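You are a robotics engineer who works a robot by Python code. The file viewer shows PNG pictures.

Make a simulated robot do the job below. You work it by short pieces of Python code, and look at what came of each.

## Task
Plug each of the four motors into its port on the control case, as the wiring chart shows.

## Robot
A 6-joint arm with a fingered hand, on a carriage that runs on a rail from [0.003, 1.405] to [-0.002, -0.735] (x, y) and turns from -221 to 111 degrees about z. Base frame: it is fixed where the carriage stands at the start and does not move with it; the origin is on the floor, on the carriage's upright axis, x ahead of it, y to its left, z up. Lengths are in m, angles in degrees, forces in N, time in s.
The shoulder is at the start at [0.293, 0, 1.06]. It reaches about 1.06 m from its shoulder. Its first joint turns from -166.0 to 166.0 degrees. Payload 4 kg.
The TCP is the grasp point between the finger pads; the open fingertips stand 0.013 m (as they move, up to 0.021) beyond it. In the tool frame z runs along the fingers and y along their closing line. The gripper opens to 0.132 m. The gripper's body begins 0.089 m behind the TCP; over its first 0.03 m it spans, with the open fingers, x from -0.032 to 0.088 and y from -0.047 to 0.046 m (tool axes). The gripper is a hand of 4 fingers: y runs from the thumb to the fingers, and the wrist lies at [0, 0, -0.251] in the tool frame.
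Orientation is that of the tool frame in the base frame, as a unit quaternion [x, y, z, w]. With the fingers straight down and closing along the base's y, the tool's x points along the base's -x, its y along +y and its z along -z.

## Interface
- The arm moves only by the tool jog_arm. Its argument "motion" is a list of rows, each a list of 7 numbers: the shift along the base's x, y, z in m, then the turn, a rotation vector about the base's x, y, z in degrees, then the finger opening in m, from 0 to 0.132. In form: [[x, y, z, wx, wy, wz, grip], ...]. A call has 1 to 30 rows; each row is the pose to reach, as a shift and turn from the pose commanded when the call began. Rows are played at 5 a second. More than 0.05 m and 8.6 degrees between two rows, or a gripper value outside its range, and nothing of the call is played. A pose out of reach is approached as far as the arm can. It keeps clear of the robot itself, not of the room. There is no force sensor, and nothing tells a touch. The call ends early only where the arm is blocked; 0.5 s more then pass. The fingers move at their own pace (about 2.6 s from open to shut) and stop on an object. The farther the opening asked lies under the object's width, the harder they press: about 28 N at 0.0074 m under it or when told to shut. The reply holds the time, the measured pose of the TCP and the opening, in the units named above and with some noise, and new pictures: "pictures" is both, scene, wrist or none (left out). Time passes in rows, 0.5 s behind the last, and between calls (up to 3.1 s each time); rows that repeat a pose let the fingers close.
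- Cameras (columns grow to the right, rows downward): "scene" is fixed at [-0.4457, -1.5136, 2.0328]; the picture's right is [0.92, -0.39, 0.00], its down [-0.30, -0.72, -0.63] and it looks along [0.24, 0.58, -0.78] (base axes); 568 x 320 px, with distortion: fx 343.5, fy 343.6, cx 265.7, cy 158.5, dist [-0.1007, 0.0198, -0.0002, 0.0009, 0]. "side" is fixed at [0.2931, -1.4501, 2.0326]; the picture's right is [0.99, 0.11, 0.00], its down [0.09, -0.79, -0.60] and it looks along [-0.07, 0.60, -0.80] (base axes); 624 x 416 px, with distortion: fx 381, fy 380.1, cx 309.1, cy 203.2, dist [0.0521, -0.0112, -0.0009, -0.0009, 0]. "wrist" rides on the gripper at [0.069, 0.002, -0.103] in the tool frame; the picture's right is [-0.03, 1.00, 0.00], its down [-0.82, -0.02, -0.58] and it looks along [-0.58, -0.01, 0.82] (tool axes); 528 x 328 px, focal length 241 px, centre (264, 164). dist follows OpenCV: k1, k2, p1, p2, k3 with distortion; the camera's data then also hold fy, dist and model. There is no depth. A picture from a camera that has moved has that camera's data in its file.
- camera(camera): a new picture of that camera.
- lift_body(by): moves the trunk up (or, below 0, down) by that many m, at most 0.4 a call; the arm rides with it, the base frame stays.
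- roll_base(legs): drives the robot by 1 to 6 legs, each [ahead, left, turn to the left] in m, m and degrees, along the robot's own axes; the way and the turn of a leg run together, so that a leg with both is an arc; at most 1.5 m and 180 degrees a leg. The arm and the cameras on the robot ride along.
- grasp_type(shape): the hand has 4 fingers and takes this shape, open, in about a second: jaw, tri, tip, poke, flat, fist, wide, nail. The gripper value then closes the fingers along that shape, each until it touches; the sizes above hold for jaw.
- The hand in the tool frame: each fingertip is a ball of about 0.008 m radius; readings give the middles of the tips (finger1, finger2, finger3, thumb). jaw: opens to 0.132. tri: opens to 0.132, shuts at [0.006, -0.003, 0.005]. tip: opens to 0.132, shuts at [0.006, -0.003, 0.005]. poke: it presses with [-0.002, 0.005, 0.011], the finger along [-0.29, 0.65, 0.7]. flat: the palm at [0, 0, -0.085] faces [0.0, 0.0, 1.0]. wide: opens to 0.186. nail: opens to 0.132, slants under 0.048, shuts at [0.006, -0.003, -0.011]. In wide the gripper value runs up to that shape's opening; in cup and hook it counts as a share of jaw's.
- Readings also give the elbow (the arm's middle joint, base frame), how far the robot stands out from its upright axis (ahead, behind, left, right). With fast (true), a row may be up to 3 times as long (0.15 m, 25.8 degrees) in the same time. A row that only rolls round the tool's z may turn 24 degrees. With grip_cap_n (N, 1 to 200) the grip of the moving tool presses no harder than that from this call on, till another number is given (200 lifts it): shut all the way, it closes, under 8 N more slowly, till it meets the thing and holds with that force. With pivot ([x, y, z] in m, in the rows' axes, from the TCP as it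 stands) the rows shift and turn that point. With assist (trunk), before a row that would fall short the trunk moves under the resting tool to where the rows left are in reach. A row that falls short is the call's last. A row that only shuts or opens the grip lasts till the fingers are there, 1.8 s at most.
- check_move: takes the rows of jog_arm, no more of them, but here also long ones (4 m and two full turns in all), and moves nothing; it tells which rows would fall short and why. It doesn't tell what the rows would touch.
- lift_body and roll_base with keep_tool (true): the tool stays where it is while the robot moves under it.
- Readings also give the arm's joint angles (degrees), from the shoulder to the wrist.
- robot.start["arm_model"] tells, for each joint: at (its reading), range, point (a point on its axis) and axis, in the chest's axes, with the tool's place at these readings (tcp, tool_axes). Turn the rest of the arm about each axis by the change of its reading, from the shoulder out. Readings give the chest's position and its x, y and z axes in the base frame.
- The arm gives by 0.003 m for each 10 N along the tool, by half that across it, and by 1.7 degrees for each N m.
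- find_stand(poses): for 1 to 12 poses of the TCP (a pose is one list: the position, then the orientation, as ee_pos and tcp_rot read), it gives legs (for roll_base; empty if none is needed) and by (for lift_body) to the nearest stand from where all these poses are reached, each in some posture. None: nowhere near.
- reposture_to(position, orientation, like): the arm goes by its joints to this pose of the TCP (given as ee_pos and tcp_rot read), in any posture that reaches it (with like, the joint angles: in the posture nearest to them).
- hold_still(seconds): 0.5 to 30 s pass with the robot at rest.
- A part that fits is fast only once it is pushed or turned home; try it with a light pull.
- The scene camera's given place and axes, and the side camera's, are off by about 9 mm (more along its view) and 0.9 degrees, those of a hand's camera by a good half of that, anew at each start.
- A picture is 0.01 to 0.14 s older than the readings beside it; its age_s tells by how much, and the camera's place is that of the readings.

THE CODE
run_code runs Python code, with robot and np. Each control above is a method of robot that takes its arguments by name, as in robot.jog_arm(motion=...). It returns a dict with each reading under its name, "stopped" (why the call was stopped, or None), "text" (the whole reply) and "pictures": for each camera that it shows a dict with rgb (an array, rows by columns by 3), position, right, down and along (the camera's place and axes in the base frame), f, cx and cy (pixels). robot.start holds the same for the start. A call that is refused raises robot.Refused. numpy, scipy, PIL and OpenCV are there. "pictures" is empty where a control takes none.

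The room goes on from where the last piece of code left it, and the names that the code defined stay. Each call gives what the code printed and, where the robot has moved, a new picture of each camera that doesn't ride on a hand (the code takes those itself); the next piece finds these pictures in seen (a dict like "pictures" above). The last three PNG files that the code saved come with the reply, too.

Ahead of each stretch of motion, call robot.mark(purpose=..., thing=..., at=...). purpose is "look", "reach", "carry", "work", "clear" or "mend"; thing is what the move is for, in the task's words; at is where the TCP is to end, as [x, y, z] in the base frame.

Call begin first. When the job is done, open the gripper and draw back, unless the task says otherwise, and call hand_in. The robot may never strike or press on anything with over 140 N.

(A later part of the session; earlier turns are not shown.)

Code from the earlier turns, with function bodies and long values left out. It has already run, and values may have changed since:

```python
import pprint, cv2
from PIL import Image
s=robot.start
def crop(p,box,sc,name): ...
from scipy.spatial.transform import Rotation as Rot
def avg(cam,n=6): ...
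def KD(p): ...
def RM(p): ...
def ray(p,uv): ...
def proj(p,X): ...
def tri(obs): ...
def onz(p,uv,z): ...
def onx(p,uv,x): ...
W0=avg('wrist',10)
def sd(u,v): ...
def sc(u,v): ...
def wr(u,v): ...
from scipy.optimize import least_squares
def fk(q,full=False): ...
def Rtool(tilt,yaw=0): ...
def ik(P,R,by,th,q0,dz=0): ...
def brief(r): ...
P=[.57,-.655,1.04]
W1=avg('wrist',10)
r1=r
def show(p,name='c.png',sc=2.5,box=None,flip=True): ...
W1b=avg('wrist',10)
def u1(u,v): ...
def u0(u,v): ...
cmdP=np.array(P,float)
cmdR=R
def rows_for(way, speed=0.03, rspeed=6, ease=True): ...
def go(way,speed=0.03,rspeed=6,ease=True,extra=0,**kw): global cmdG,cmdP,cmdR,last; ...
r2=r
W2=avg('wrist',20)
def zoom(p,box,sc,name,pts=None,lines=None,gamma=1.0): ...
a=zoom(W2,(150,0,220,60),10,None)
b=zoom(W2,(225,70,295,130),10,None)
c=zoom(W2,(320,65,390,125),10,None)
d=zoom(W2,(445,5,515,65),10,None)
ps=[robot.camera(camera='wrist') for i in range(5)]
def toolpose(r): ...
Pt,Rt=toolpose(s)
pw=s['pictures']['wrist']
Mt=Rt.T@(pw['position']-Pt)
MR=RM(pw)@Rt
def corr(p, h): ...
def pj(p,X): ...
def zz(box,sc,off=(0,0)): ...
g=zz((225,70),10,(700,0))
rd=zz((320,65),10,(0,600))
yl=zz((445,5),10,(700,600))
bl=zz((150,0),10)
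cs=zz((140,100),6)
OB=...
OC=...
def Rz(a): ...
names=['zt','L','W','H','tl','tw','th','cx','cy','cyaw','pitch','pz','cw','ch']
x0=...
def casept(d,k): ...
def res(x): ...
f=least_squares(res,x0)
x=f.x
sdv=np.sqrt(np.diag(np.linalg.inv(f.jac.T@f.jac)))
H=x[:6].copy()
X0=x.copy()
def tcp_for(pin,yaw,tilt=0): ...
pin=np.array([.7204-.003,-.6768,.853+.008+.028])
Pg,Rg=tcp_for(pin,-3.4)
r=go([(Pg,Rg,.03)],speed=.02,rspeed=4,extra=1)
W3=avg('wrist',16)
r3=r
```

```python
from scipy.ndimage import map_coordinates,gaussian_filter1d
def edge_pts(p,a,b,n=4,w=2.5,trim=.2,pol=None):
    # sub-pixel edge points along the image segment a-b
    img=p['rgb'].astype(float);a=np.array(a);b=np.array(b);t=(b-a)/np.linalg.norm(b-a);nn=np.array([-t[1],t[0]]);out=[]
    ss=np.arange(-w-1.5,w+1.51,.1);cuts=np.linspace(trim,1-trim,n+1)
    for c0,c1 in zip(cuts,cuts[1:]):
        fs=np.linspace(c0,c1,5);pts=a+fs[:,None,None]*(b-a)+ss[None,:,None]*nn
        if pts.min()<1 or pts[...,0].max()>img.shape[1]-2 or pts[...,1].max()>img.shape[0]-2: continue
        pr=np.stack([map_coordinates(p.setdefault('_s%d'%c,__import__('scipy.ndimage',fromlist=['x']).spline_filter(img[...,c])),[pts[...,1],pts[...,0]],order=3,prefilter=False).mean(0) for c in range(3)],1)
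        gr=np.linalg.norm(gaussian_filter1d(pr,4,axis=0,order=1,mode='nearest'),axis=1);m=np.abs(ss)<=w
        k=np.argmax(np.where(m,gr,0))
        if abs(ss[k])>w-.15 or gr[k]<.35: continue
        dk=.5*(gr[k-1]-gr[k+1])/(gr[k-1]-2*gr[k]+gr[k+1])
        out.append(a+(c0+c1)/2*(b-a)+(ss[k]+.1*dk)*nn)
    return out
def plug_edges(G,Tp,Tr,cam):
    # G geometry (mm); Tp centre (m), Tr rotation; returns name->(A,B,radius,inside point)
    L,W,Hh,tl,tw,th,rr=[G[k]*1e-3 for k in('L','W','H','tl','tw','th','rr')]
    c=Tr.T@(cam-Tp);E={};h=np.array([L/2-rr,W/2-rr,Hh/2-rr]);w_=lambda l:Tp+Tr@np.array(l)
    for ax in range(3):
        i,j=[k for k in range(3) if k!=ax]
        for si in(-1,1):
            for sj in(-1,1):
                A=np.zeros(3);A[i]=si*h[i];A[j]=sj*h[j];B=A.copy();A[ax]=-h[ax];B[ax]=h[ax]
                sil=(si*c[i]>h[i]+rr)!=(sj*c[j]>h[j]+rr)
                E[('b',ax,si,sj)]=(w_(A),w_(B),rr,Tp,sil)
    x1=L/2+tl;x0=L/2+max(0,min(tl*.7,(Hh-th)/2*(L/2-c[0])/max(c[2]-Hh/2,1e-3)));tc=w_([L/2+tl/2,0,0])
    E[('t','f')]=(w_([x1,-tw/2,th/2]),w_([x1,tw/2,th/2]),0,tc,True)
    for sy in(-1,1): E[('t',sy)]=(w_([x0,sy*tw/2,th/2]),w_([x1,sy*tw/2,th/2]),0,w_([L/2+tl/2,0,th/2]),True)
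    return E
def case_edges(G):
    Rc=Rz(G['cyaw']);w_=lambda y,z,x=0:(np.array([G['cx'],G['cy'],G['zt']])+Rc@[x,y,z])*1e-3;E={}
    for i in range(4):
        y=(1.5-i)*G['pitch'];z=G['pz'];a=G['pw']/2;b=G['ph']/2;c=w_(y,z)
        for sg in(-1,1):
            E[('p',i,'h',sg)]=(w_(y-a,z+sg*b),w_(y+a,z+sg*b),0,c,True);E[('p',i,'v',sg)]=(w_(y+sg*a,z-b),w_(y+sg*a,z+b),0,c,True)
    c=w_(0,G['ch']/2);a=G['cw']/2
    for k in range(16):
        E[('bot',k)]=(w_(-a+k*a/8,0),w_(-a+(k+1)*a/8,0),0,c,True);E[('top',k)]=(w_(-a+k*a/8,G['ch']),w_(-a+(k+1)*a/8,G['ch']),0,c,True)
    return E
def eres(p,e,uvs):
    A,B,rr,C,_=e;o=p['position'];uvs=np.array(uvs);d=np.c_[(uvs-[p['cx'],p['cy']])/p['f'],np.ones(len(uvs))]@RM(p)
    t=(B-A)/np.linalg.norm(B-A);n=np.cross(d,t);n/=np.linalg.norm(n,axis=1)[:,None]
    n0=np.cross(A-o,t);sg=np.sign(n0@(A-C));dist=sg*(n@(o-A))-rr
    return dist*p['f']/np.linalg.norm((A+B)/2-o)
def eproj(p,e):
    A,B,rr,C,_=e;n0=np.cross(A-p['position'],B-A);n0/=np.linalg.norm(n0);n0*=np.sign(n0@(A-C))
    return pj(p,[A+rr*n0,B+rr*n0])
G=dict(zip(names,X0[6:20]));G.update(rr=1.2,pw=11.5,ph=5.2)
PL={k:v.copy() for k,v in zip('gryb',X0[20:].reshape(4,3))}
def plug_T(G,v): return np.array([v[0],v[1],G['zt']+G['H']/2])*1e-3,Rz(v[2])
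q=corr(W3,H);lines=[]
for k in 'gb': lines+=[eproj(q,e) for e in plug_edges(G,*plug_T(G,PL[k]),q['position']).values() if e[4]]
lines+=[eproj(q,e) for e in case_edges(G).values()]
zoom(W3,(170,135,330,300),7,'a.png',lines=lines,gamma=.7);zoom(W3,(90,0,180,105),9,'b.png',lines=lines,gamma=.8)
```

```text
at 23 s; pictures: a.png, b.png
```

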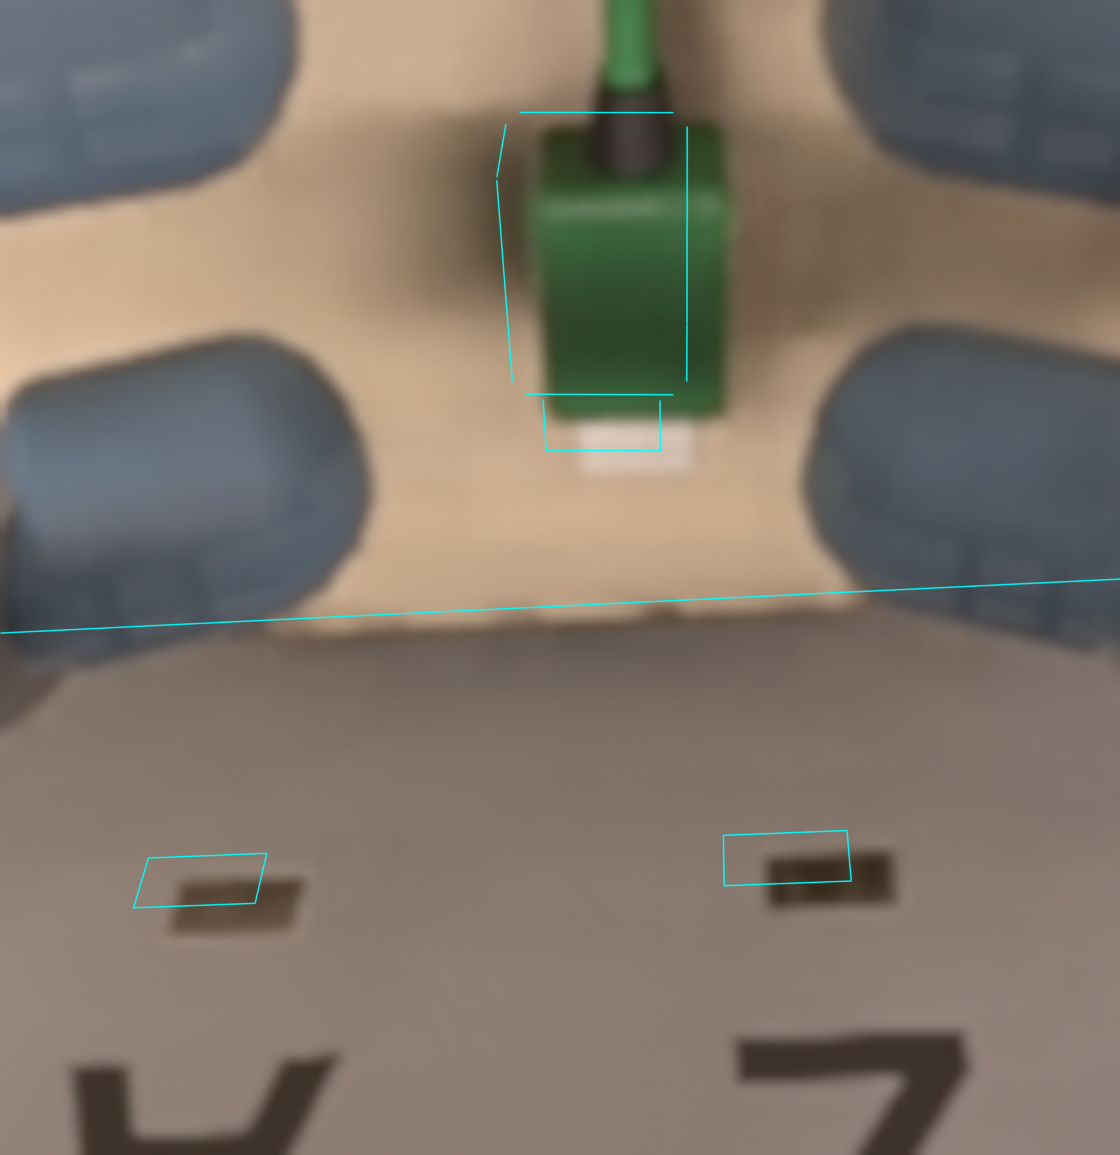

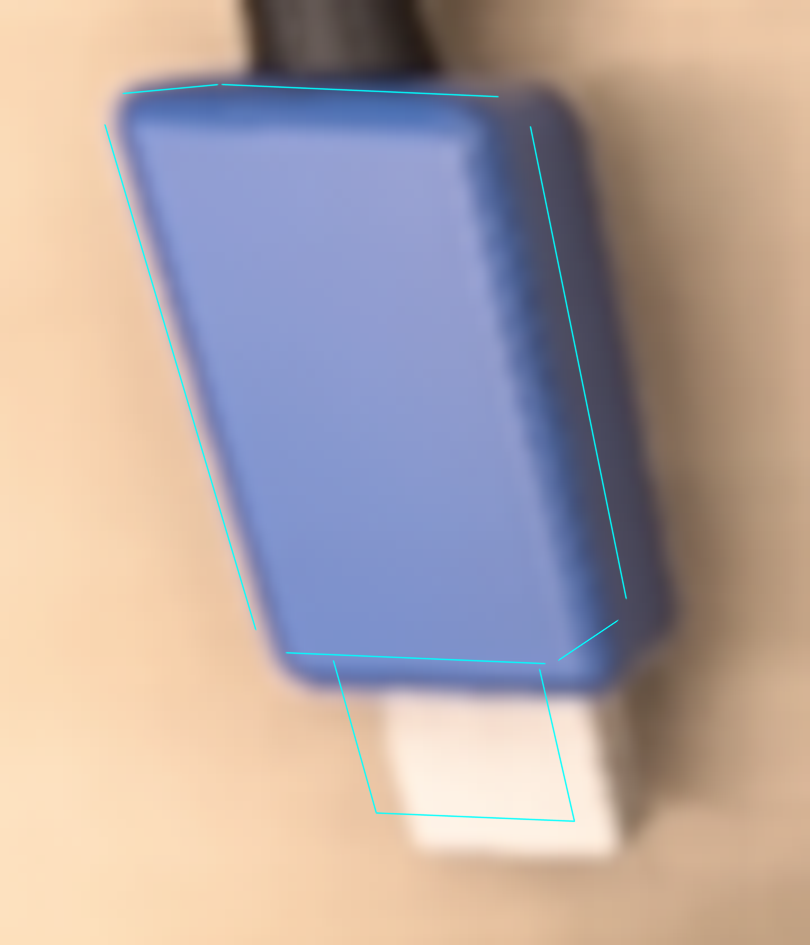

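```python
def tcp_from_cam(p,Mt_=np.array([.069,.002,-.103])):
    Rt=RM(p).T@MR;return p['position']-Rt@Mt_,Rt
for nm,p,c,r_,rr_ in[('W1',W1,np.array(P),Rtool(25),r1),('W1b',W1b,np.array(P),Rtool(25),r1),('W2',W2,np.array([.655,-.675,.96]),Rtool(25),r2),('W3',W3,Pg,Rg,r3)]:
    t,Rt=tcp_from_cam(p);print(nm,'cam-cmd',np.round((t-c)*1e3,2),np.degrees((Rot.from_matrix(Rt)*r_.inv()).as_rotvec()),'read-cmd',np.round((np.array(rr_['ee_pos'])-c)*1e3,1))
a3=zz((170,135),7);b3=zz((90,0),9)
OB3=[('g',W3,0,-1,0,a3(541,127)),('g',W3,0,1,0,a3(722,122)),('g',W3,1,-1,1,a3(546,421)),('g',W3,1,1,1,a3(726,419)),('g',W3,2,-1,1,a3(583,474)),('g',W3,2,1,1,a3(693,472)),('b',W3,0,-1,1,b3(105,85)),('b',W3,1,-1,1,b3(283,690)),('b',W3,2,-1,1,b3(417,852)),('b',W3,2,1,1,b3(620,857))]
OC3=[(W3,'p2',a3(831,880)),(W3,'p3',a3(236,906))]
OB+=OB3;OC+=OC3
f=least_squares(res,X0);x=f.x;sdv=np.sqrt(np.diag(np.linalg.inv(f.jac.T@f.jac)))
print('rms',np.sqrt(np.mean(f.fun**2)));print('h',x[:6],sdv[:6]);print({n:(round(a,1),round(b,1)) for n,a,b in zip(names,x[6:20].tolist(),sdv[6:20].tolist())});print(x[20:].reshape(4,3));print(np.round(f.fun,1))
```

```text
W1 cam-cmd [0.95 1.73 0.86] [0.3216 0.0177 0.0411] read-cmd [-1.6 -0.4 -1.3]
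W1b cam-cmd [0.95 1.8  0.87] [0.3462 0.0126 0.0064] read-cmd [-1.6 -0.4 -1.3]
W2 cam-cmd [-0.44  0.76  1.94] [0.2691 0.1904 0.0282] read-cmd [-0.6  1.8  1.3]
W3 cam-cmd [-1.11  1.07  0.23] [0.1586 0.0364 0.2806] read-cmd [ 0.3  1.2 -0.4]
rms 1.8307096077365306
h [ 0.1427 -0.2499  0.6265 -3.7001  4.4186  5.667 ] [0.0365 0.0365 0.0509 0.4732 0.3171 0.3704]
{'zt': (853.0, 0.4), 'L': (24.8, 0.1), 'W': (15.7, 0.1), 'H': (10.5, 0.2), 'tl': (9.4, 0.1), 'tw': (10.8, 0.2), 'th': (4.4, 0.3), 'cx': (775.5, 0.7), 'cy': (-631.8, 0.4), 'cyaw': (0.7, 0.1), 'pitch': (55.6, 0.2), 'pz': (31.5, 0.3), 'cw': (247.2, 0.6), 'ch': (74.5, 0.4)}
[[ 724.526  -674.2681   -2.7751]
 [ 721.8325 -588.1404   -3.3247]
 [ 661.6129 -514.8446   -0.5803]
 [ 648.3865 -723.0506   -5.6874]]
[ 2.3  0.9  3.5  1.3  2.7 -0.9  1.4 -0.5  4.3  0.7  2.1  0.7  4.1  0.6
  2.4  0.9  1.  -0.1  0.7  0.2  0.8  0.9 -0.2  1.3  2.   0.   0.6  0.6
 -0.7  2.1  1.9 -2.4  0.5 -0.9  1.1  1.   1.6 -0.6  0.6  2.  -0.5  1.1
  0.5  1.8 -1.3  2.2  3.8 -1.6  1.8 -1.6  4.4  0.4  2.2  1.6  3.8  1.1
  3.2  0.7 -2.8 -1.1 -1.2 -0.5 -0.8  0.2 -1.1  0.7 -1.2 -0.5 -1.5 -0.1
 -4.  -1.3 -0.8 -0.4 -0.9 -0.8 -1.8  0.2 -2.8 -2.4  0.  -0.7 -1.5 -2.
 -2.  -1.2 -4.5 -2.8 -3.7 -2.1 -4.6 -2.6 -2.7 -1.4 -2.6 -0.9 -2.7 -0.4
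 -2.4  0.4 -0.9  0.2 -2.7  0.1 -2.  -0.6 -0.6 -0.4 -0.2  5.1 -0.4 -1.4
 -2.1 -1.2 -2.8 -0.8 -0.3  0.1 -1.2 -0.  -2.1 -0.1 -2.3  0.5  0.1 -1.5
  0.1 -0.5  0.4 -1.8  0.7 -0.6  2.   1.5  1.2  1.8  1.5  1.7  2.4  0.
 -1.5  3.4  3.1  1.2  4.5  1.2 -3.2 -1.4 -0.9 -0.8  0.3 -0.5  1.3 -0.9
  1.1  1.4 -0.4 -1.5  0.6 -2. ]
at 23 s; pictures: none, as the robot has not moved
```

```python
def mkview(p,cP,cR,r):
    t,Rt=tcp_from_cam(p)
    Pm=(t+np.array(r['ee_pos'])+1.5*np.array(cP))/3.5
    dv=(Rot.from_matrix(Rt)*cR.inv()).as_rotvec()+(Rot.from_quat(r['tcp_rot'])*cR.inv()).as_rotvec()
    return dict(img=p,P=Pm,R=(Rot.from_rotvec(dv/3)*cR).as_matrix(),cP=np.array(cP),cR=cR,d=np.zeros(6),obs=[],pts=[])
Mt0=np.array([.069,.002,-.103])
def camof(v,h,d=None):
    d=v['d'] if d is None else d
    Rt=Rot.from_rotvec(np.radians(d[3:])).as_matrix()@v['R'];Pt=v['P']+d[:3]*1e-3
    Rn=Rot.from_rotvec(np.radians(h[:3])).as_matrix()@MR@Rt.T
    return dict(position=Pt+Rt@(Mt0+h[3:6]*1e-3),right=Rn[0],down=Rn[1],along=Rn[2],f=241.3,cx=263.5,cy=163.5,tP=Pt,tR=Rt)
V=[mkview(W0,np.array([.1887,-.3233,1.148]),Rtool(0),s),mkview(W1,P,Rtool(25),r1),mkview(W2,[.655,-.675,.96],Rtool(25),r2),mkview(W3,Pg,Rg,r3)]
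for v in V:
    v['pts']=[('plug',k,ix,sy,top,uv) for k,p,ix,sy,top,uv in OB if p['position'][0]==v['img']['position'][0]]+[('case',k,uv) for p,k,uv in OC if p['position'][0]==v['img']['position'][0]]
GN=['zt','L','W','H','tl','tw','th','cx','cy','cyaw','pitch','pz','cw','ch','rr','pw','ph']
FT=[((.018,-.0234,-.0106),(None,136.5)),((.018,.0231,-.0106),(None,135.7)),((-.018,-.0231,-.0108),(None,203.3)),((-.018,.0224,-.0111),(None,201.1)),((.018,-.00025,-.0106),(249.9,None)),((-.018,-.00035,-.011),(253.4,None))]
def unpack(x,nv,keys):
    h=x[:6];G=dict(zip(GN,x[6:6+len(GN)]));i=6+len(GN);PL=dict(zip(keys,x[i:i+3*len(keys)].reshape(-1,3)));return h,G,PL,x[i+3*len(keys):].reshape(nv,6)
def bres(x,V,keys,wp):
    h,G,PL,D=unpack(x,len(V),keys);o=[];CE=case_edges(G)
    for v,d in zip(V,D):
        q=camof(v,h,d);PE={}
        for t in v['pts']:
            if t[0]=='case': X=casept(G,t[1])
            else:
                _,k,ix,sy,top,uv=t
                l=[(ix-.5)*G['L'],sy*G['W']/2,top*G['H']] if ix<2 else [G['L']/2+G['tl'],sy*G['tw']/2,G['H']/2+(top-.5)*G['th']]
                X=(np.array([PL[k][0],PL[k][1],G['zt']])+Rz(PL[k][2])@l)*1e-3
            o.append((pj(q,X)[0]-t[-1])/(wp if t[0]=='plug' else .4))
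        for k,key,uvs,sg in v['obs']:
            if k=='case': e=CE[key]
            else:
                if k not in PE: PE[k]=plug_edges(G,*plug_T(G,PL[k]),q['position'])
                e=PE[k][key]
            o.append(eres(q,e,uvs)/sg)
        o.append(d/[.6,.6,.6,.15,.15,.15])
    o.append(h/[.5,.5,.5,4,4,4]);o.append([(G['rr']-1.3)/.5,(G['pw']-11.5)/3,(G['ph']-5)/3,(G['th']-4.5)/1])
    Rm=Rot.from_rotvec(np.radians(h[:3])).as_matrix()@MR
    for X,uv in FT:
        c=Rm@(np.array(X)-Mt0-h[3:]*1e-3);u=c[:2]/c[2]*241.3+[263.5,163.5]
        o.append([(u[0]-uv[0])/.7] if uv[0] else [(u[1]-uv[1])/2.5])
    return np.concatenate(o)
def bundle(V,keys='gryb',wp=.6):
    global H,G,PL
    x0=np.r_[H,[G[k] for k in GN],np.concatenate([PL[k] for k in keys]),np.concatenate([v['d'] for v in V])]
    f=least_squares(bres,x0,args=(V,keys,wp),loss='soft_l1',max_nfev=25);sd=np.sqrt(np.diag(np.linalg.inv(f.jac.T@f.jac)))
    H,G,PLn,D=unpack(f.x,len(V),keys);PL.update(PLn)
    for v,d in zip(V,D): v['d']=d
    print('rms',np.sqrt(np.mean(f.fun**2)),len(f.fun),'h',np.round(H,2),np.round(sd[:6],2));print({n:(round(float(G[n]),2),round(float(b),2)) for n,b in zip(GN,sd[6:])});print(PLn);print(np.round(D,2));print('ft',np.round(f.fun[-6:],1))
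    return f
H=x[:6].copy();G.update(dict(zip(names,x[6:20])));PL={k:v.copy() for k,v in zip('gryb',x[20:].reshape(4,3))}
f=bundle(V)
def measure(v,plugs,ports,bots=(),tops=(),skip=()):
    q=camof(v,H);v['obs']=[]
    for k in plugs:
        for key,e in plug_edges(G,*plug_T(G,PL[k]),q['position']).items():
            if not e[4] or (k,key[0]) in skip or (k,key) in skip: continue
            a,b=eproj(q,e);ln=np.linalg.norm(a-b)
            if ln<5: continue
            if key[0]=='b' and key[1]==1 and key[2]==-1: # rear edge: lead in the middle
                continue
            n=int(np.clip(ln/5,1,4));u=edge_pts(v['img'],a,b,n,w=2)
            low=key[0]=='b' and key[1]!=2 and key[3]==-1
            if u: v['obs'].append((k,key,u,.5 if low else .2))
    CE=case_edges(G)
    for key in [('p',i,o,sg) for i in ports for o in 'hv' for sg in(-1,1)]+[('bot',i) for i in bots]+[('top',i) for i in tops]:
        a,b=eproj(q,CE[key]);u=edge_pts(v['img'],a,b,2 if key[0]=='p' and key[2]=='h' else 1,w=1.5 if key[0]=='p' else 3,trim=.25)
        if u: v['obs'].append(('case',key,u,.15 if key[0]=='p' else 1.))
def draw(v,box,sc,name,plugs='gryb',gamma=.7):
    q=camof(v,H);lines=[eproj(q,e) for e in case_edges(G).values()]
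    for k in plugs: lines+=[eproj(q,e) for e in plug_edges(G,*plug_T(G,PL[k]),q['position']).values() if e[4]]
    zoom(v['img'],box,sc,name,pts=[u for o in v['obs'] for u in o[2]],lines=lines,gamma=gamma)
for it in range(2):
    measure(V[1],'gryb',[],range(1,15));measure(V[2],'gryb',[2,3],range(4,8),skip=[('r','t')]);measure(V[3],'gb',[2,3],range(4,8))
    f=bundle(V,wp=1.5)
draw(V[3],(170,135,330,300),7,'a.png');draw(V[3],(90,0,180,105),9,'b.png');draw(V[2],(150,0,515,200),4,'c.png')
```

```text
rms 0.5557248107211227 190 h [ 0.47 -0.41  0.15 -3.11  3.82  7.64] [0.18 0.18 0.19 1.24 0.4  1.47]
{'zt': (853.25, 1.56), 'L': (24.52, 0.27), 'W': (15.6, 0.21), 'H': (10.51, 0.33), 'tl': (9.23, 0.27), 'tw': (10.61, 0.28), 'th': (4.48, 0.52), 'cx': (776.23, 1.85), 'cy': (-632.33, 0.79), 'cyaw': (-0.17, 0.38), 'pitch': (55.38, 0.36), 'pz': (30.83, 0.58), 'cw': (247.21, 1.37), 'ch': (73.9, 0.73), 'rr': (1.3, 0.5), 'pw': (11.5, 3.0), 'ph': (5.0, 3.0)}
{'g': array([ 724.2405, -674.1437,   -3.5424]), 'r': array([ 722.569 , -588.0487,   -3.6502]), 'y': array([ 663.086 , -515.0737,   -0.6993]), 'b': array([ 648.53  , -721.6392,   -6.1287])}
[[ 0.01  0.06  0.02  0.04 -0.01  0.05]
 [ 0.   -0.32 -0.01 -0.05  0.01 -0.08]
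 [ 0.22  0.4   0.    0.06 -0.04 -0.02]
 [-0.23 -0.11 -0.01 -0.    0.01  0.07]]
ft [ 0.5 -0.  -0.4  0.1 -0.   0.1]
rms 0.7335389149379539 356 h [ 0.59 -0.41  0.11 -2.93  3.82  7.88] [0.17 0.17 0.17 1.27 0.39 1.54]
{'zt': (852.43, 1.6), 'L': (25.09, 0.21), 'W': (15.92, 0.13), 'H': (11.21, 0.41), 'tl': (9.32, 0.15), 'tw': (10.76, 0.13), 'th': (4.04, 0.43), 'cx': (776.07, 1.89), 'cy': (-632.3, 0.75), 'cyaw': (-0.3, 0.31), 'pitch': (55.39, 0.32), 'pz': (32.17, 0.35), 'cw': (247.17, 1.35), 'ch': (75.1, 0.66), 'rr': (0.79, 0.32), 'pw': (11.6, 0.12), 'ph': (5.11, 0.1)}
{'g': array([ 724.7538, -674.1115,   -4.0504]), 'r': array([ 723.017 , -588.1388,   -3.9228]), 'y': array([ 663.7914, -515.1716,    0.0007]), 'b': array([ 648.4361, -721.6446,   -5.9109])}
[[-0.03  0.08 -0.04  0.06  0.04  0.05]
 [ 0.06 -0.56  0.15 -0.05  0.1  -0.05]
 [ 0.31  0.48 -0.3   0.03 -0.07 -0.09]
 [-0.35 -0.05  0.16  0.02 -0.14  0.08]]
ft [ 0.6  0.1 -0.4  0.1 -0.   0.1]
rms 0.7069279408566862 372 h [ 0.61 -0.45  0.07 -2.86  3.75  7.92] [0.17 0.17 0.17 1.29 0.39 1.57]
{'zt': (852.37, 1.63), 'L': (24.96, 0.2), 'W': (15.9, 0.13), 'H': (11.42, 0.38), 'tl': (9.35, 0.15), 'tw': (10.73, 0.12), 'th': (4.36, 0.39), 'cx': (776.25, 1.96), 'cy': (-632.19, 0.76), 'cyaw': (-0.39, 0.31), 'pitch': (55.42, 0.32), 'pz': (32.21, 0.34), 'cw': (247.31, 1.37), 'ch': (75.15, 0.65), 'rr': (0.66, 0.3), 'pw': (11.6, 0.13), 'ph': (5.12, 0.11)}
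{'g': array([ 724.6151, -674.0101,   -4.0705]), 'r': array([ 723.0248, -588.1052,   -3.4642]), 'y': array([ 663.8458, -515.1362,   -0.1446]), 'b': array([ 648.3864, -721.3984,   -6.1203])}
[[-0.03  0.08 -0.03  0.05  0.04  0.05]
 [ 0.03 -0.64  0.15 -0.05  0.1  -0.08]
 [ 0.4   0.47 -0.33  0.04 -0.06 -0.11]
 [-0.41 -0.01  0.19  0.04 -0.17  0.13]]
ft [ 0.6  0.1 -0.3  0.1 -0.1  0.1]
at 23 s; pictures: a.png, b.png, c.png
```

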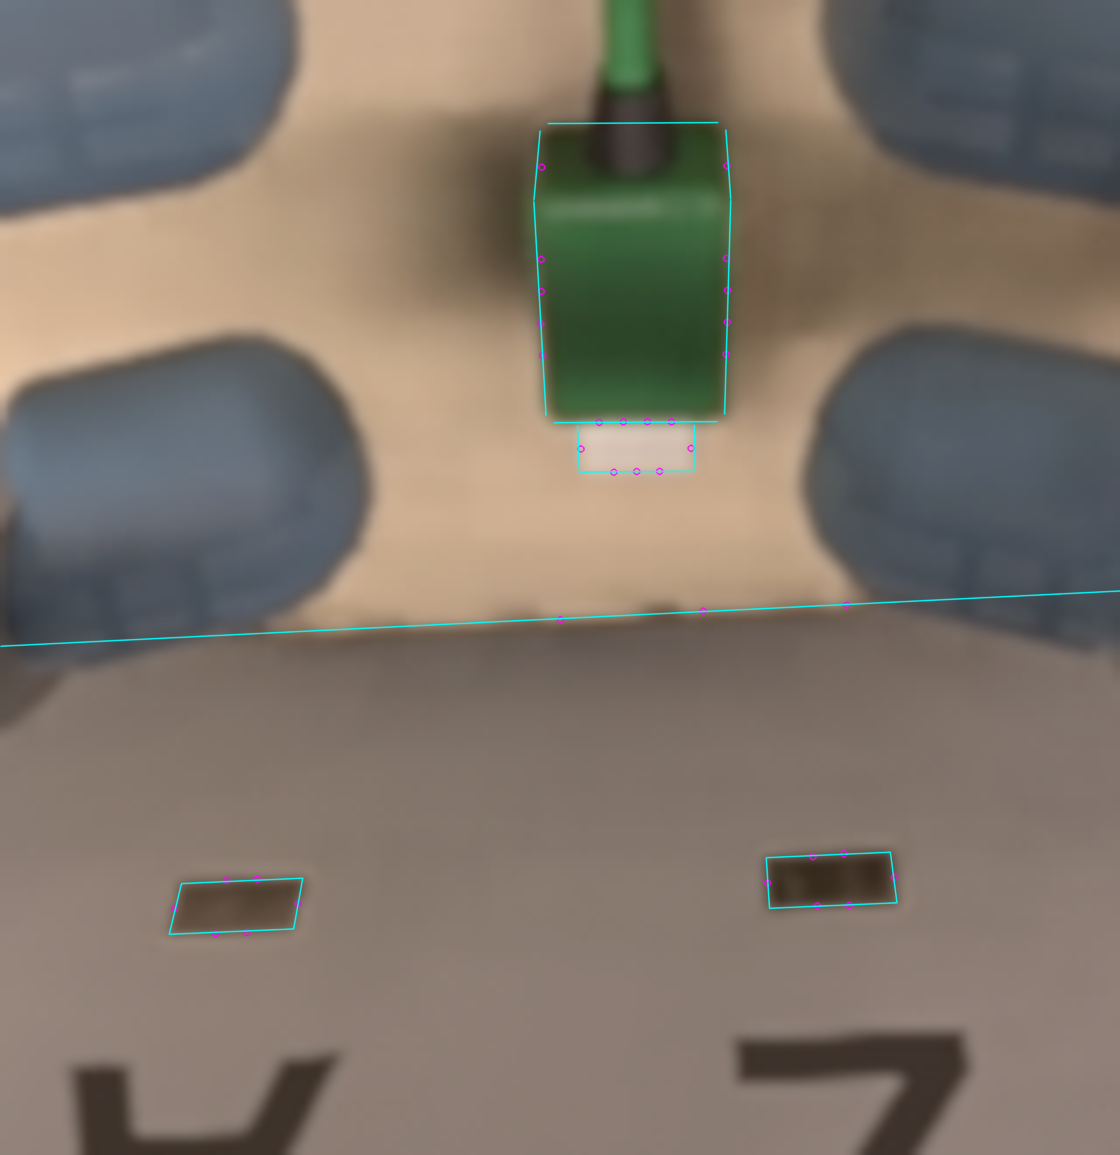

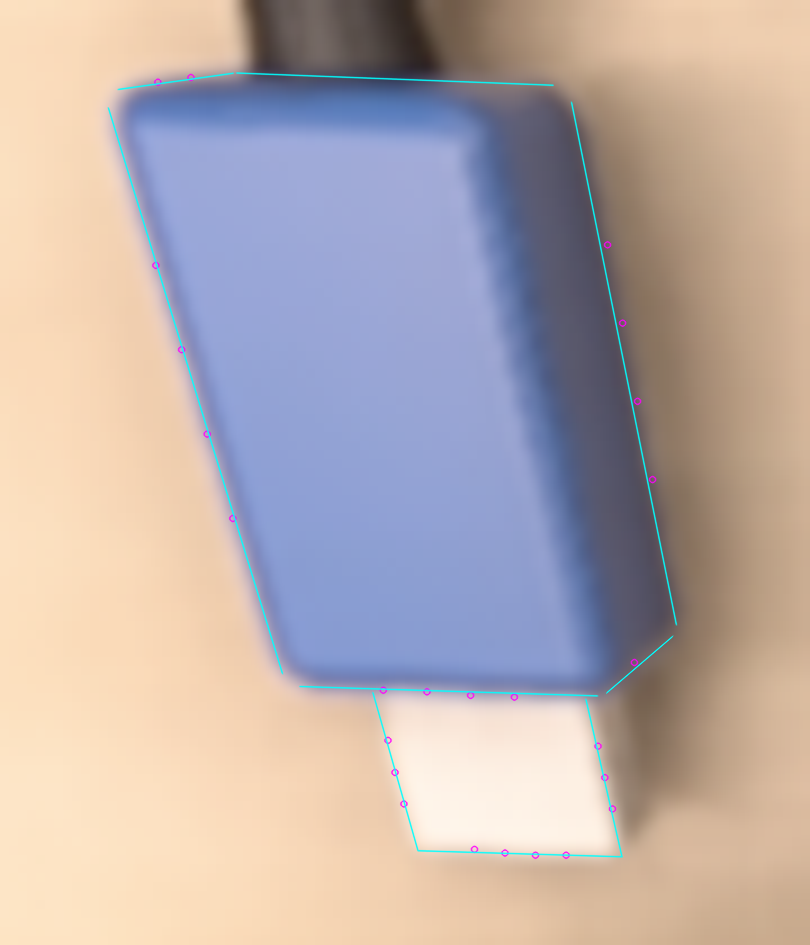

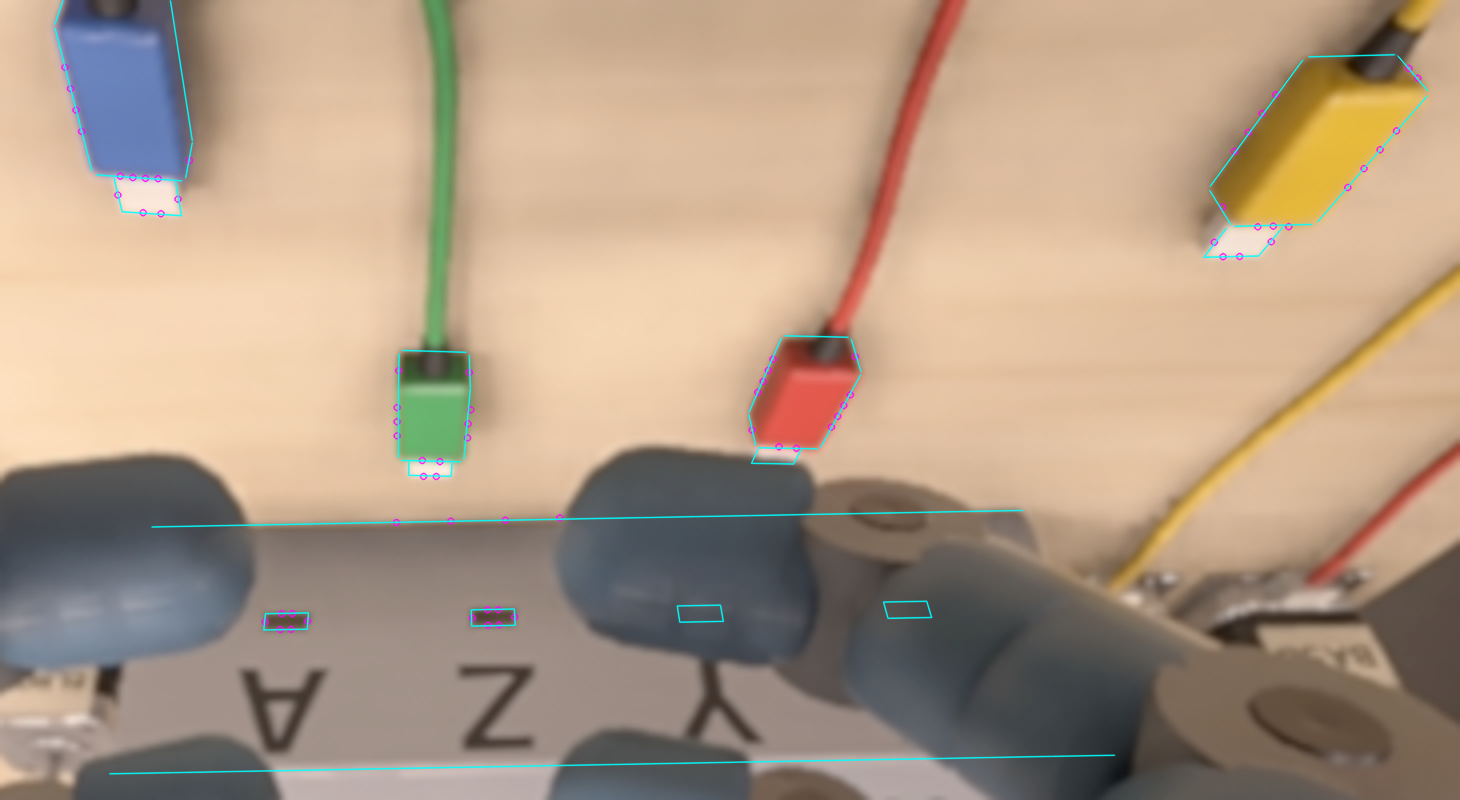

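```python
def grasp_pose(k,back=.003,z=.8503,off=np.zeros(3)):
    c,Rk=plug_T(G,PL[k]);pin=c-Rk[:,0]*back
    Pq,Rq=tcp_for(pin,PL[k][2]);Pq[2]=z;return Pq+off,Rq
Pq,Rq=grasp_pose('g');print(Pq)
r=go([(Pq+[0,0,.012],Rq,.03),(Pq,Rq,.03)],speed=.007,extra=1)
W4=avg('wrist',16);V.append(mkview(W4,cmdP,cmdR,r));show(W4,flip=False)
draw(V[-1],(170,160,330,320),7,'a.png')
```

```text
[ 0.7037 -0.6725  0.8503]
7 rows; stopped None t 24.8 pos [0.703, -0.6721, 0.8497] err mm [-0.7  0.4 -0.6] rot err [ 0.11 -0.   -0.06] grip 0.029 q [88.9, 30.8, 0.0, 73.4, 0.1, 75.8, -110.4]
 tips [[0.0181, 0.0231, -0.0106], [-0.0178, 0.0224, -0.0111], [-0.0179, -0.0231, -0.0108], [0.0178, -0.0236, -0.0106]]
at 25 s; pictures: scene, side, c.png, a.png
```

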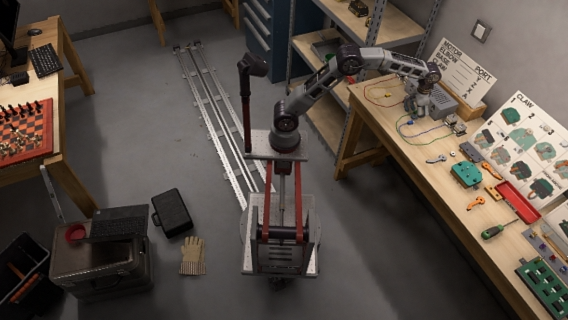

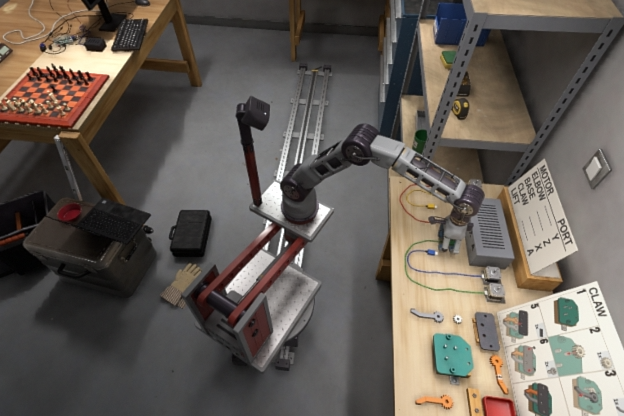

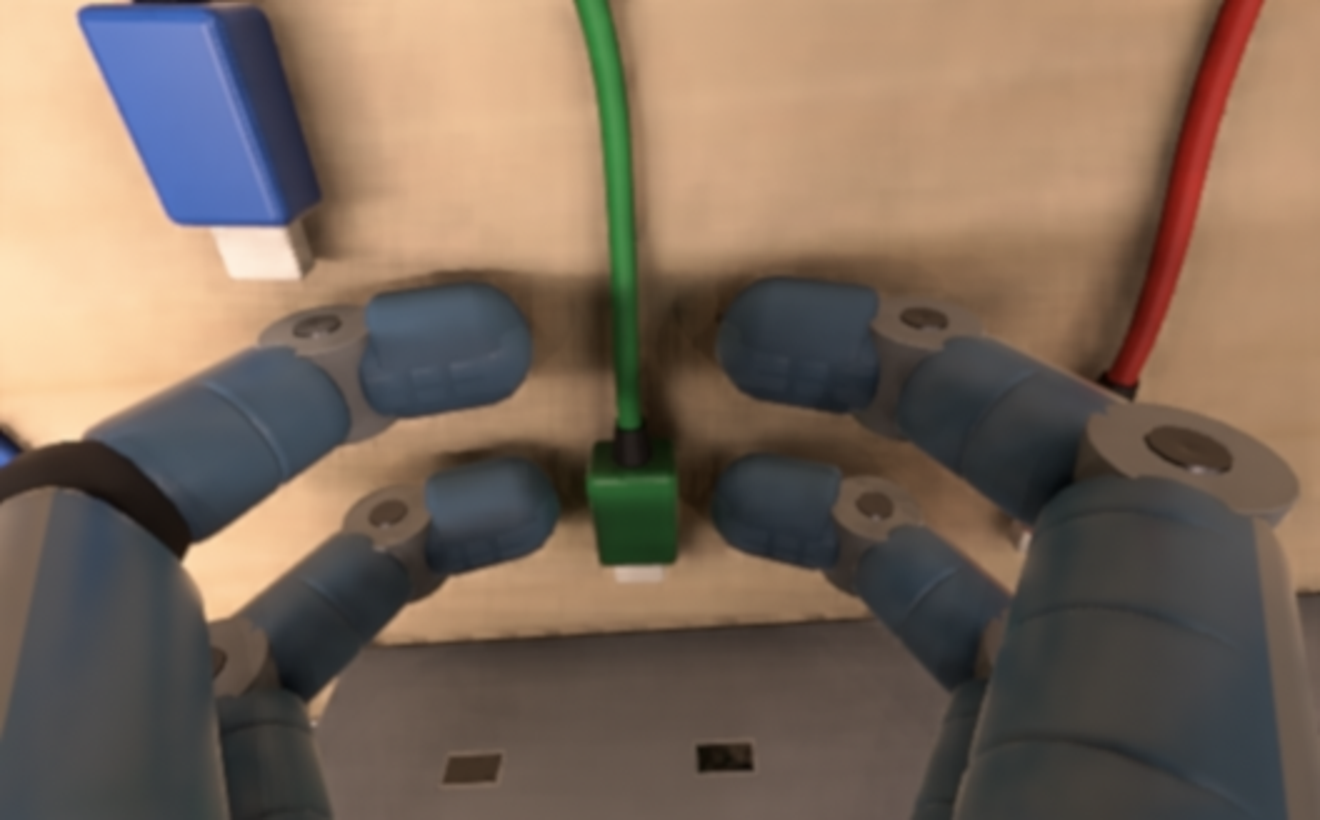

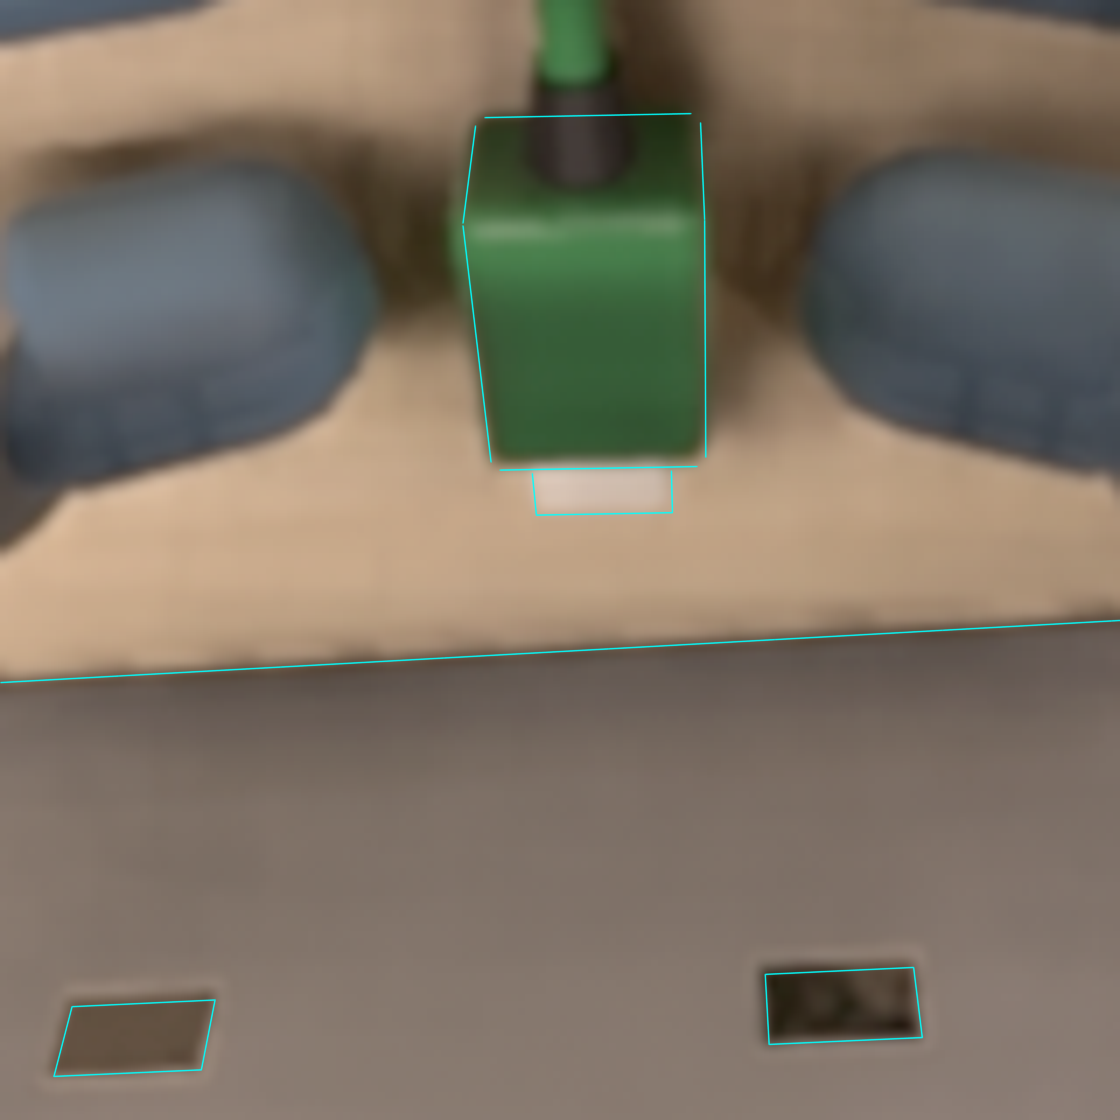

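```python
for it in range(2):
    measure(V[4],'gb',[2,3],range(4,9));f=bundle(V,wp=1.5)
r=go([(cmdP-[0,0,.0007],cmdR,.007)],ease=False,extra=3)
W5=avg('wrist',16);v5=mkview(W5,cmdP,cmdR,r);show(W5,flip=False)
draw(v5,(170,110,330,270),7,'a.png')
```

```text
rms 0.934821619063394 443 h [ 0.59 -0.5   0.05 -2.82  3.67  7.79] [0.15 0.15 0.16 1.22 0.36 1.41]
{'zt': (852.0, 1.47), 'L': (25.01, 0.18), 'W': (15.98, 0.11), 'H': (11.65, 0.32), 'tl': (9.26, 0.11), 'tw': (10.71, 0.09), 'th': (4.49, 0.28), 'cx': (776.18, 1.53), 'cy': (-632.19, 0.62), 'cyaw': (-0.49, 0.3), 'pitch': (55.45, 0.27), 'pz': (32.47, 0.26), 'cw': (247.5, 1.21), 'ch': (75.39, 0.61), 'rr': (0.74, 0.26), 'pw': (11.66, 0.1), 'ph': (5.35, 0.08)}
{'g': array([ 724.5479, -674.0546,   -4.0795]), 'r': array([ 722.9653, -588.0692,   -3.403 ]), 'y': array([ 663.8201, -514.9747,   -0.1739]), 'b': array([ 648.322 , -721.4624,   -6.02  ])}
[[-0.03  0.07 -0.    0.03  0.02  0.04]
 [ 0.03 -0.79  0.21 -0.06  0.12 -0.1 ]
 [ 0.43  0.4  -0.41  0.01 -0.04 -0.13]
 [-0.44 -0.09 -0.02  0.06 -0.18  0.15]
 [ 0.    0.18  0.17  0.04 -0.    0.02]]
ft [ 0.7  0.1 -0.3  0.1 -0.   0.1]
rms 0.9188432942310731 443 h [ 0.58 -0.49  0.05 -2.83  3.67  7.79] [0.15 0.15 0.16 1.22 0.36 1.41]
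{'zt': (851.99, 1.47), 'L': (25.0, 0.18), 'W': (15.97, 0.1), 'H': (11.65, 0.32), 'tl': (9.27, 0.11), 'tw': (10.71, 0.09), 'th': (4.5, 0.28), 'cx': (776.19, 1.53), 'cy': (-632.19, 0.62), 'cyaw': (-0.48, 0.3), 'pitch': (55.45, 0.27), 'pz': (32.47, 0.26), 'cw': (247.51, 1.21), 'ch': (75.39, 0.61), 'rr': (0.72, 0.26), 'pw': (11.68, 0.1), 'ph': (5.35, 0.08)}
{'g': array([ 724.5472, -674.058 ,   -4.0977]), 'r': array([ 722.9599, -588.0687,   -3.4085]), 'y': array([ 663.8105, -514.9786,   -0.1702]), 'b': array([ 648.3233, -721.47  ,   -6.0096])}
[[-0.02  0.07 -0.    0.03  0.02  0.04]
 [ 0.03 -0.78  0.21 -0.06  0.12 -0.1 ]
 [ 0.43  0.4  -0.41  0.01 -0.04 -0.13]
 [-0.44 -0.1  -0.02  0.06 -0.19  0.15]
 [ 0.    0.18  0.17  0.04 -0.    0.02]]
ft [ 0.7  0.1 -0.3  0.1 -0.   0.1]
5 rows; stopped None t 27.5 pos [0.7029, -0.6722, 0.8496] err mm [-0.8  0.3  0. ] rot err [-0.   -0.11 -0.06] grip 0.0063 q [88.9, 30.8, 0.0, 73.5, 0.1, 75.7, -110.4]
 tips [[0.0178, 0.0072, -0.0117], [-0.0171, 0.0135, -0.0097], [-0.0179, -0.0148, -0.0095], [0.0178, -0.0093, -0.0121]]
at 28 s; pictures: scene, side, c.png, a.png
```

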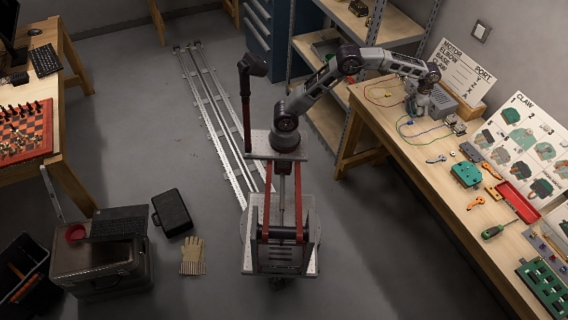

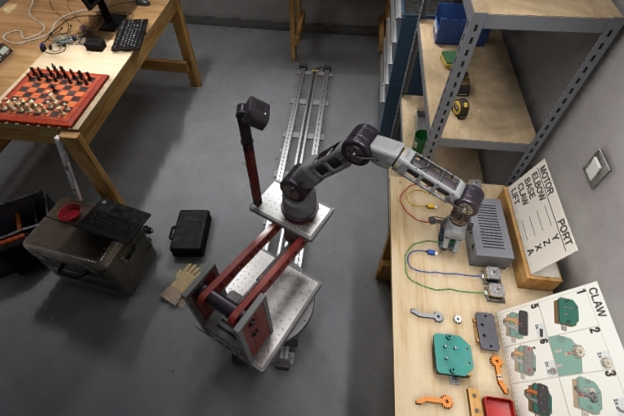

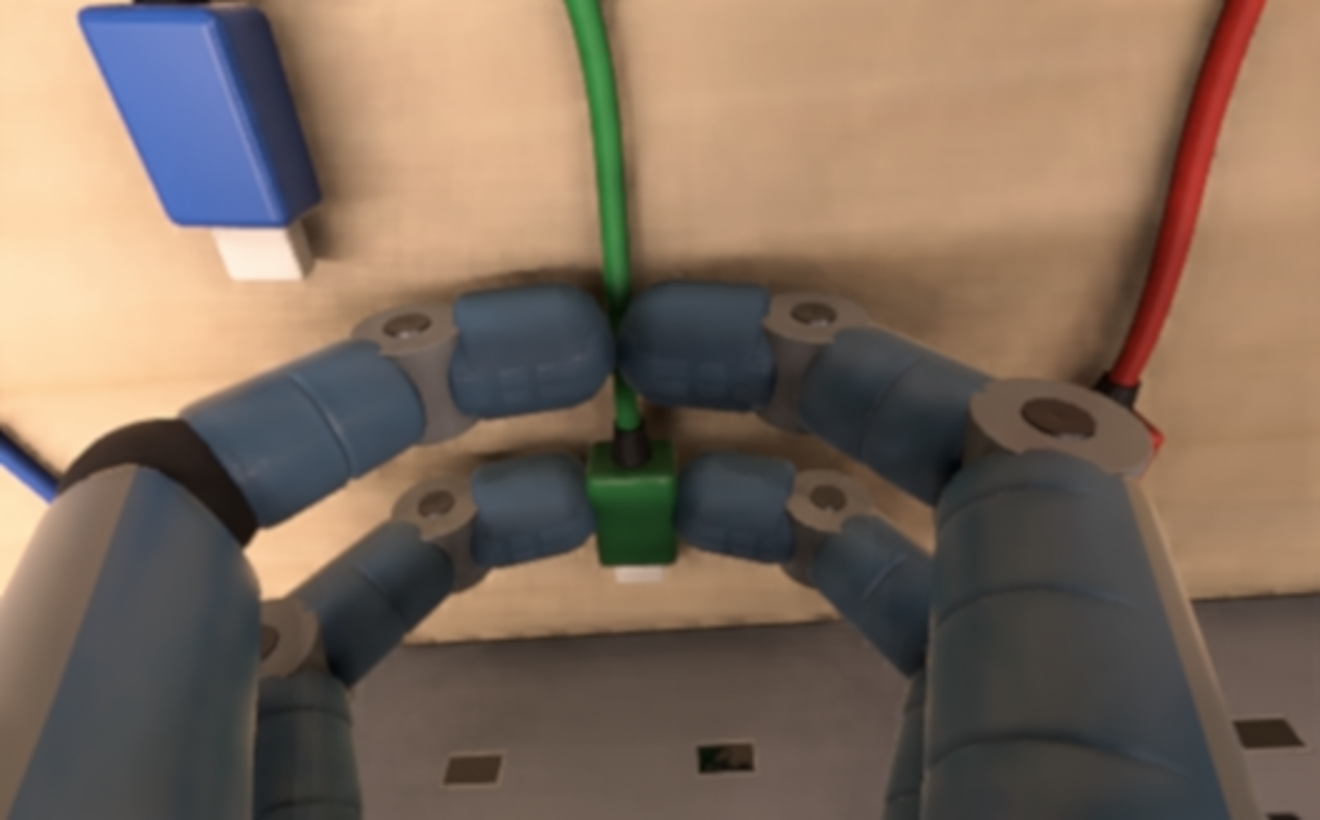

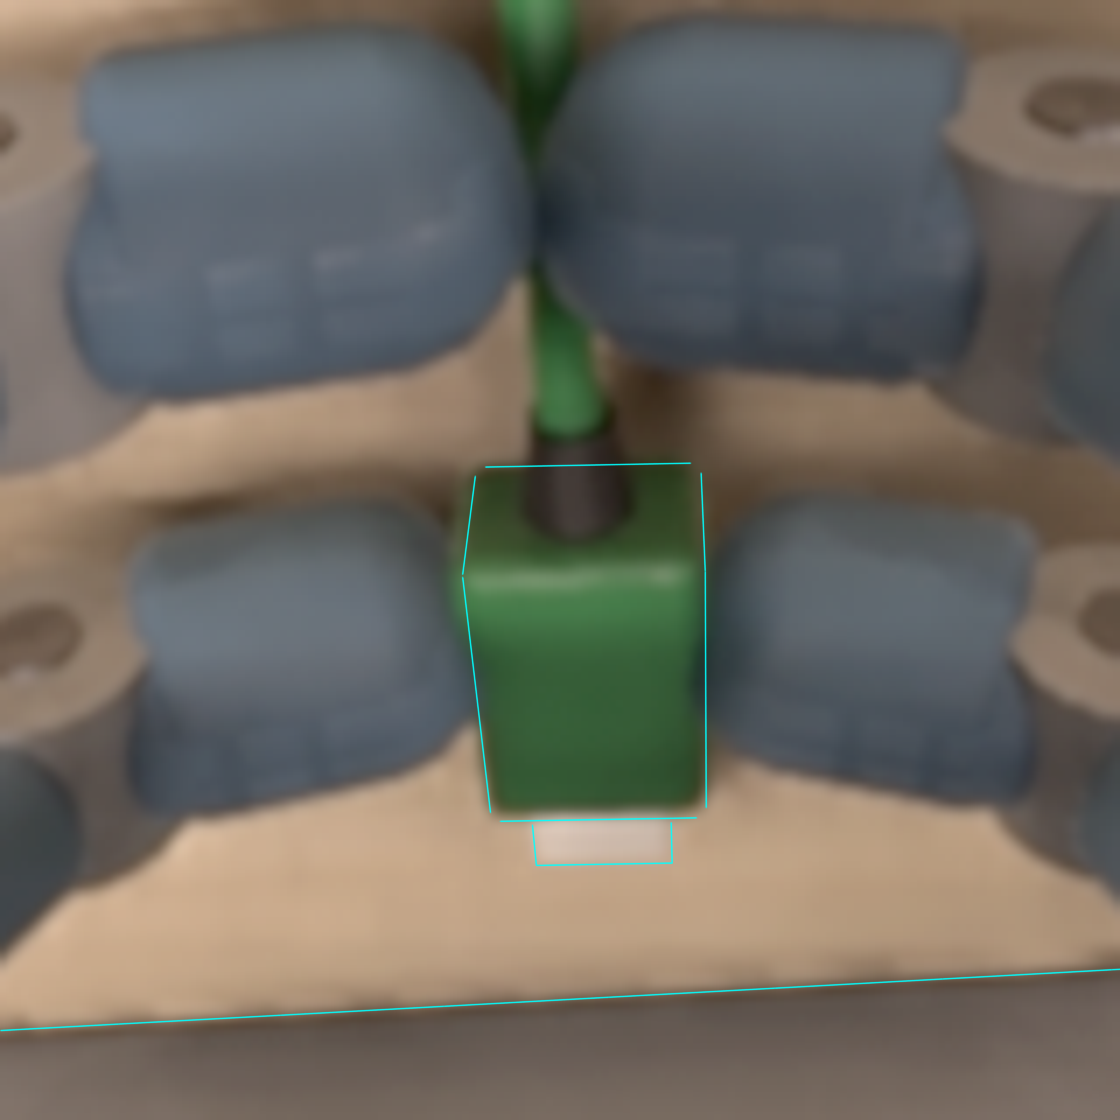

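```python
def port(i):
    return (np.array([G['cx'],G['cy'],G['zt']])+Rz(G['cyaw'])@[0,(1.5-i)*G['pitch'],G['pz']])*1e-3
def inhand_from_table(k,v):
    q=camof(v,H);c,Rk=plug_T(G,PL[k]);return q['tR'].T@(c-q['tP']),q['tR'].T@Rk
def tool_for(i,gap,ih):
    # tool pose with the plug's nose 'gap' before the face of port i
    Rp=Rz(G['cyaw']);c=port(i)-Rp[:,0]*(gap+(G['tl']+G['L']/2)*1e-3)
    Rt=Rp@ih[1].T;return c-Rt@ih[0],Rot.from_matrix(Rt)
IH=inhand_from_table('g',v5);print(IH)
Pi,Ri=tool_for(0,.008,IH);print(Pi,Ri.as_quat())
Ri=Rtool(0,G['cyaw'])
robot.mark(purpose='carry',thing='plug of the CLAW motor (green), to port X',at=[float(a) for a in Pi])
p0=cmdP.copy();R0=cmdR
r=go([(p0+[0,0,.012],R0,.007)],speed=.008,ease=False)
w=avg('wrist',4);show(w,'b.png',2,flip=False)
t=r['fingertips'];held=t[1][1]-t[2][1]>.025;print('held',held)
if held:
    r=go([([p0[0]-.012,p0[1]+.025,Pi[2]+.004],Ri,.007),([p0[0]-.022,-.60,Pi[2]+.006],Ri,.007),([p0[0]-.018,-.56,Pi[2]+.003],Ri,.007),([p0[0]-.003,Pi[1],Pi[2]],Ri,.007),(Pi,Ri,.007)],speed=.018,extra=1)
    W6=avg('wrist',16);v6=mkview(W6,cmdP,cmdR,r);show(W6,flip=False);draw(v6,(190,160,320,290),8,'a.png',plugs='')
```

```text
(array([-0.0212, -0.0002, -0.0077]), array([[-1.    ,  0.0004, -0.0003],
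       [ 0.0004,  1.    ,  0.0006],
       [ 0.0003,  0.0006, -1.    ]]))
[ 0.7259 -0.5484  0.8768] [0.0044 1.     0.0003 0.0002]
2 rows; stopped None t 28.4 pos [0.7028, -0.6718, 0.862] err mm [-0.9  0.7  0.4] rot err [-0.   -0.11 -0.06] grip 0.0082 q [88.9, 30.5, 0.0, 72.0, 0.1, 77.4, -110.4]
 tips [[0.0176, 0.0118, -0.0111], [-0.0171, 0.0135, -0.0097], [-0.0177, -0.0143, -0.0087], [0.0176, -0.0109, -0.0112]]
held True
13 rows; stopped None t 31.5 pos [0.7253, -0.5471, 0.8762] err mm [-0.6  1.3 -0.6] rot err [-0.   -0.23  0.13] grip 0.0081 q [77.2, 27.4, 0.0, 74.9, 0.0, 77.6, -102.4]
 tips [[0.0176, 0.0118, -0.0111], [-0.0171, 0.0135, -0.0097], [-0.0184, -0.0142, -0.0098], [0.0176, -0.0109, -0.0112]]
at 32 s; pictures: scene, side, b.png, c.png, a.png
```

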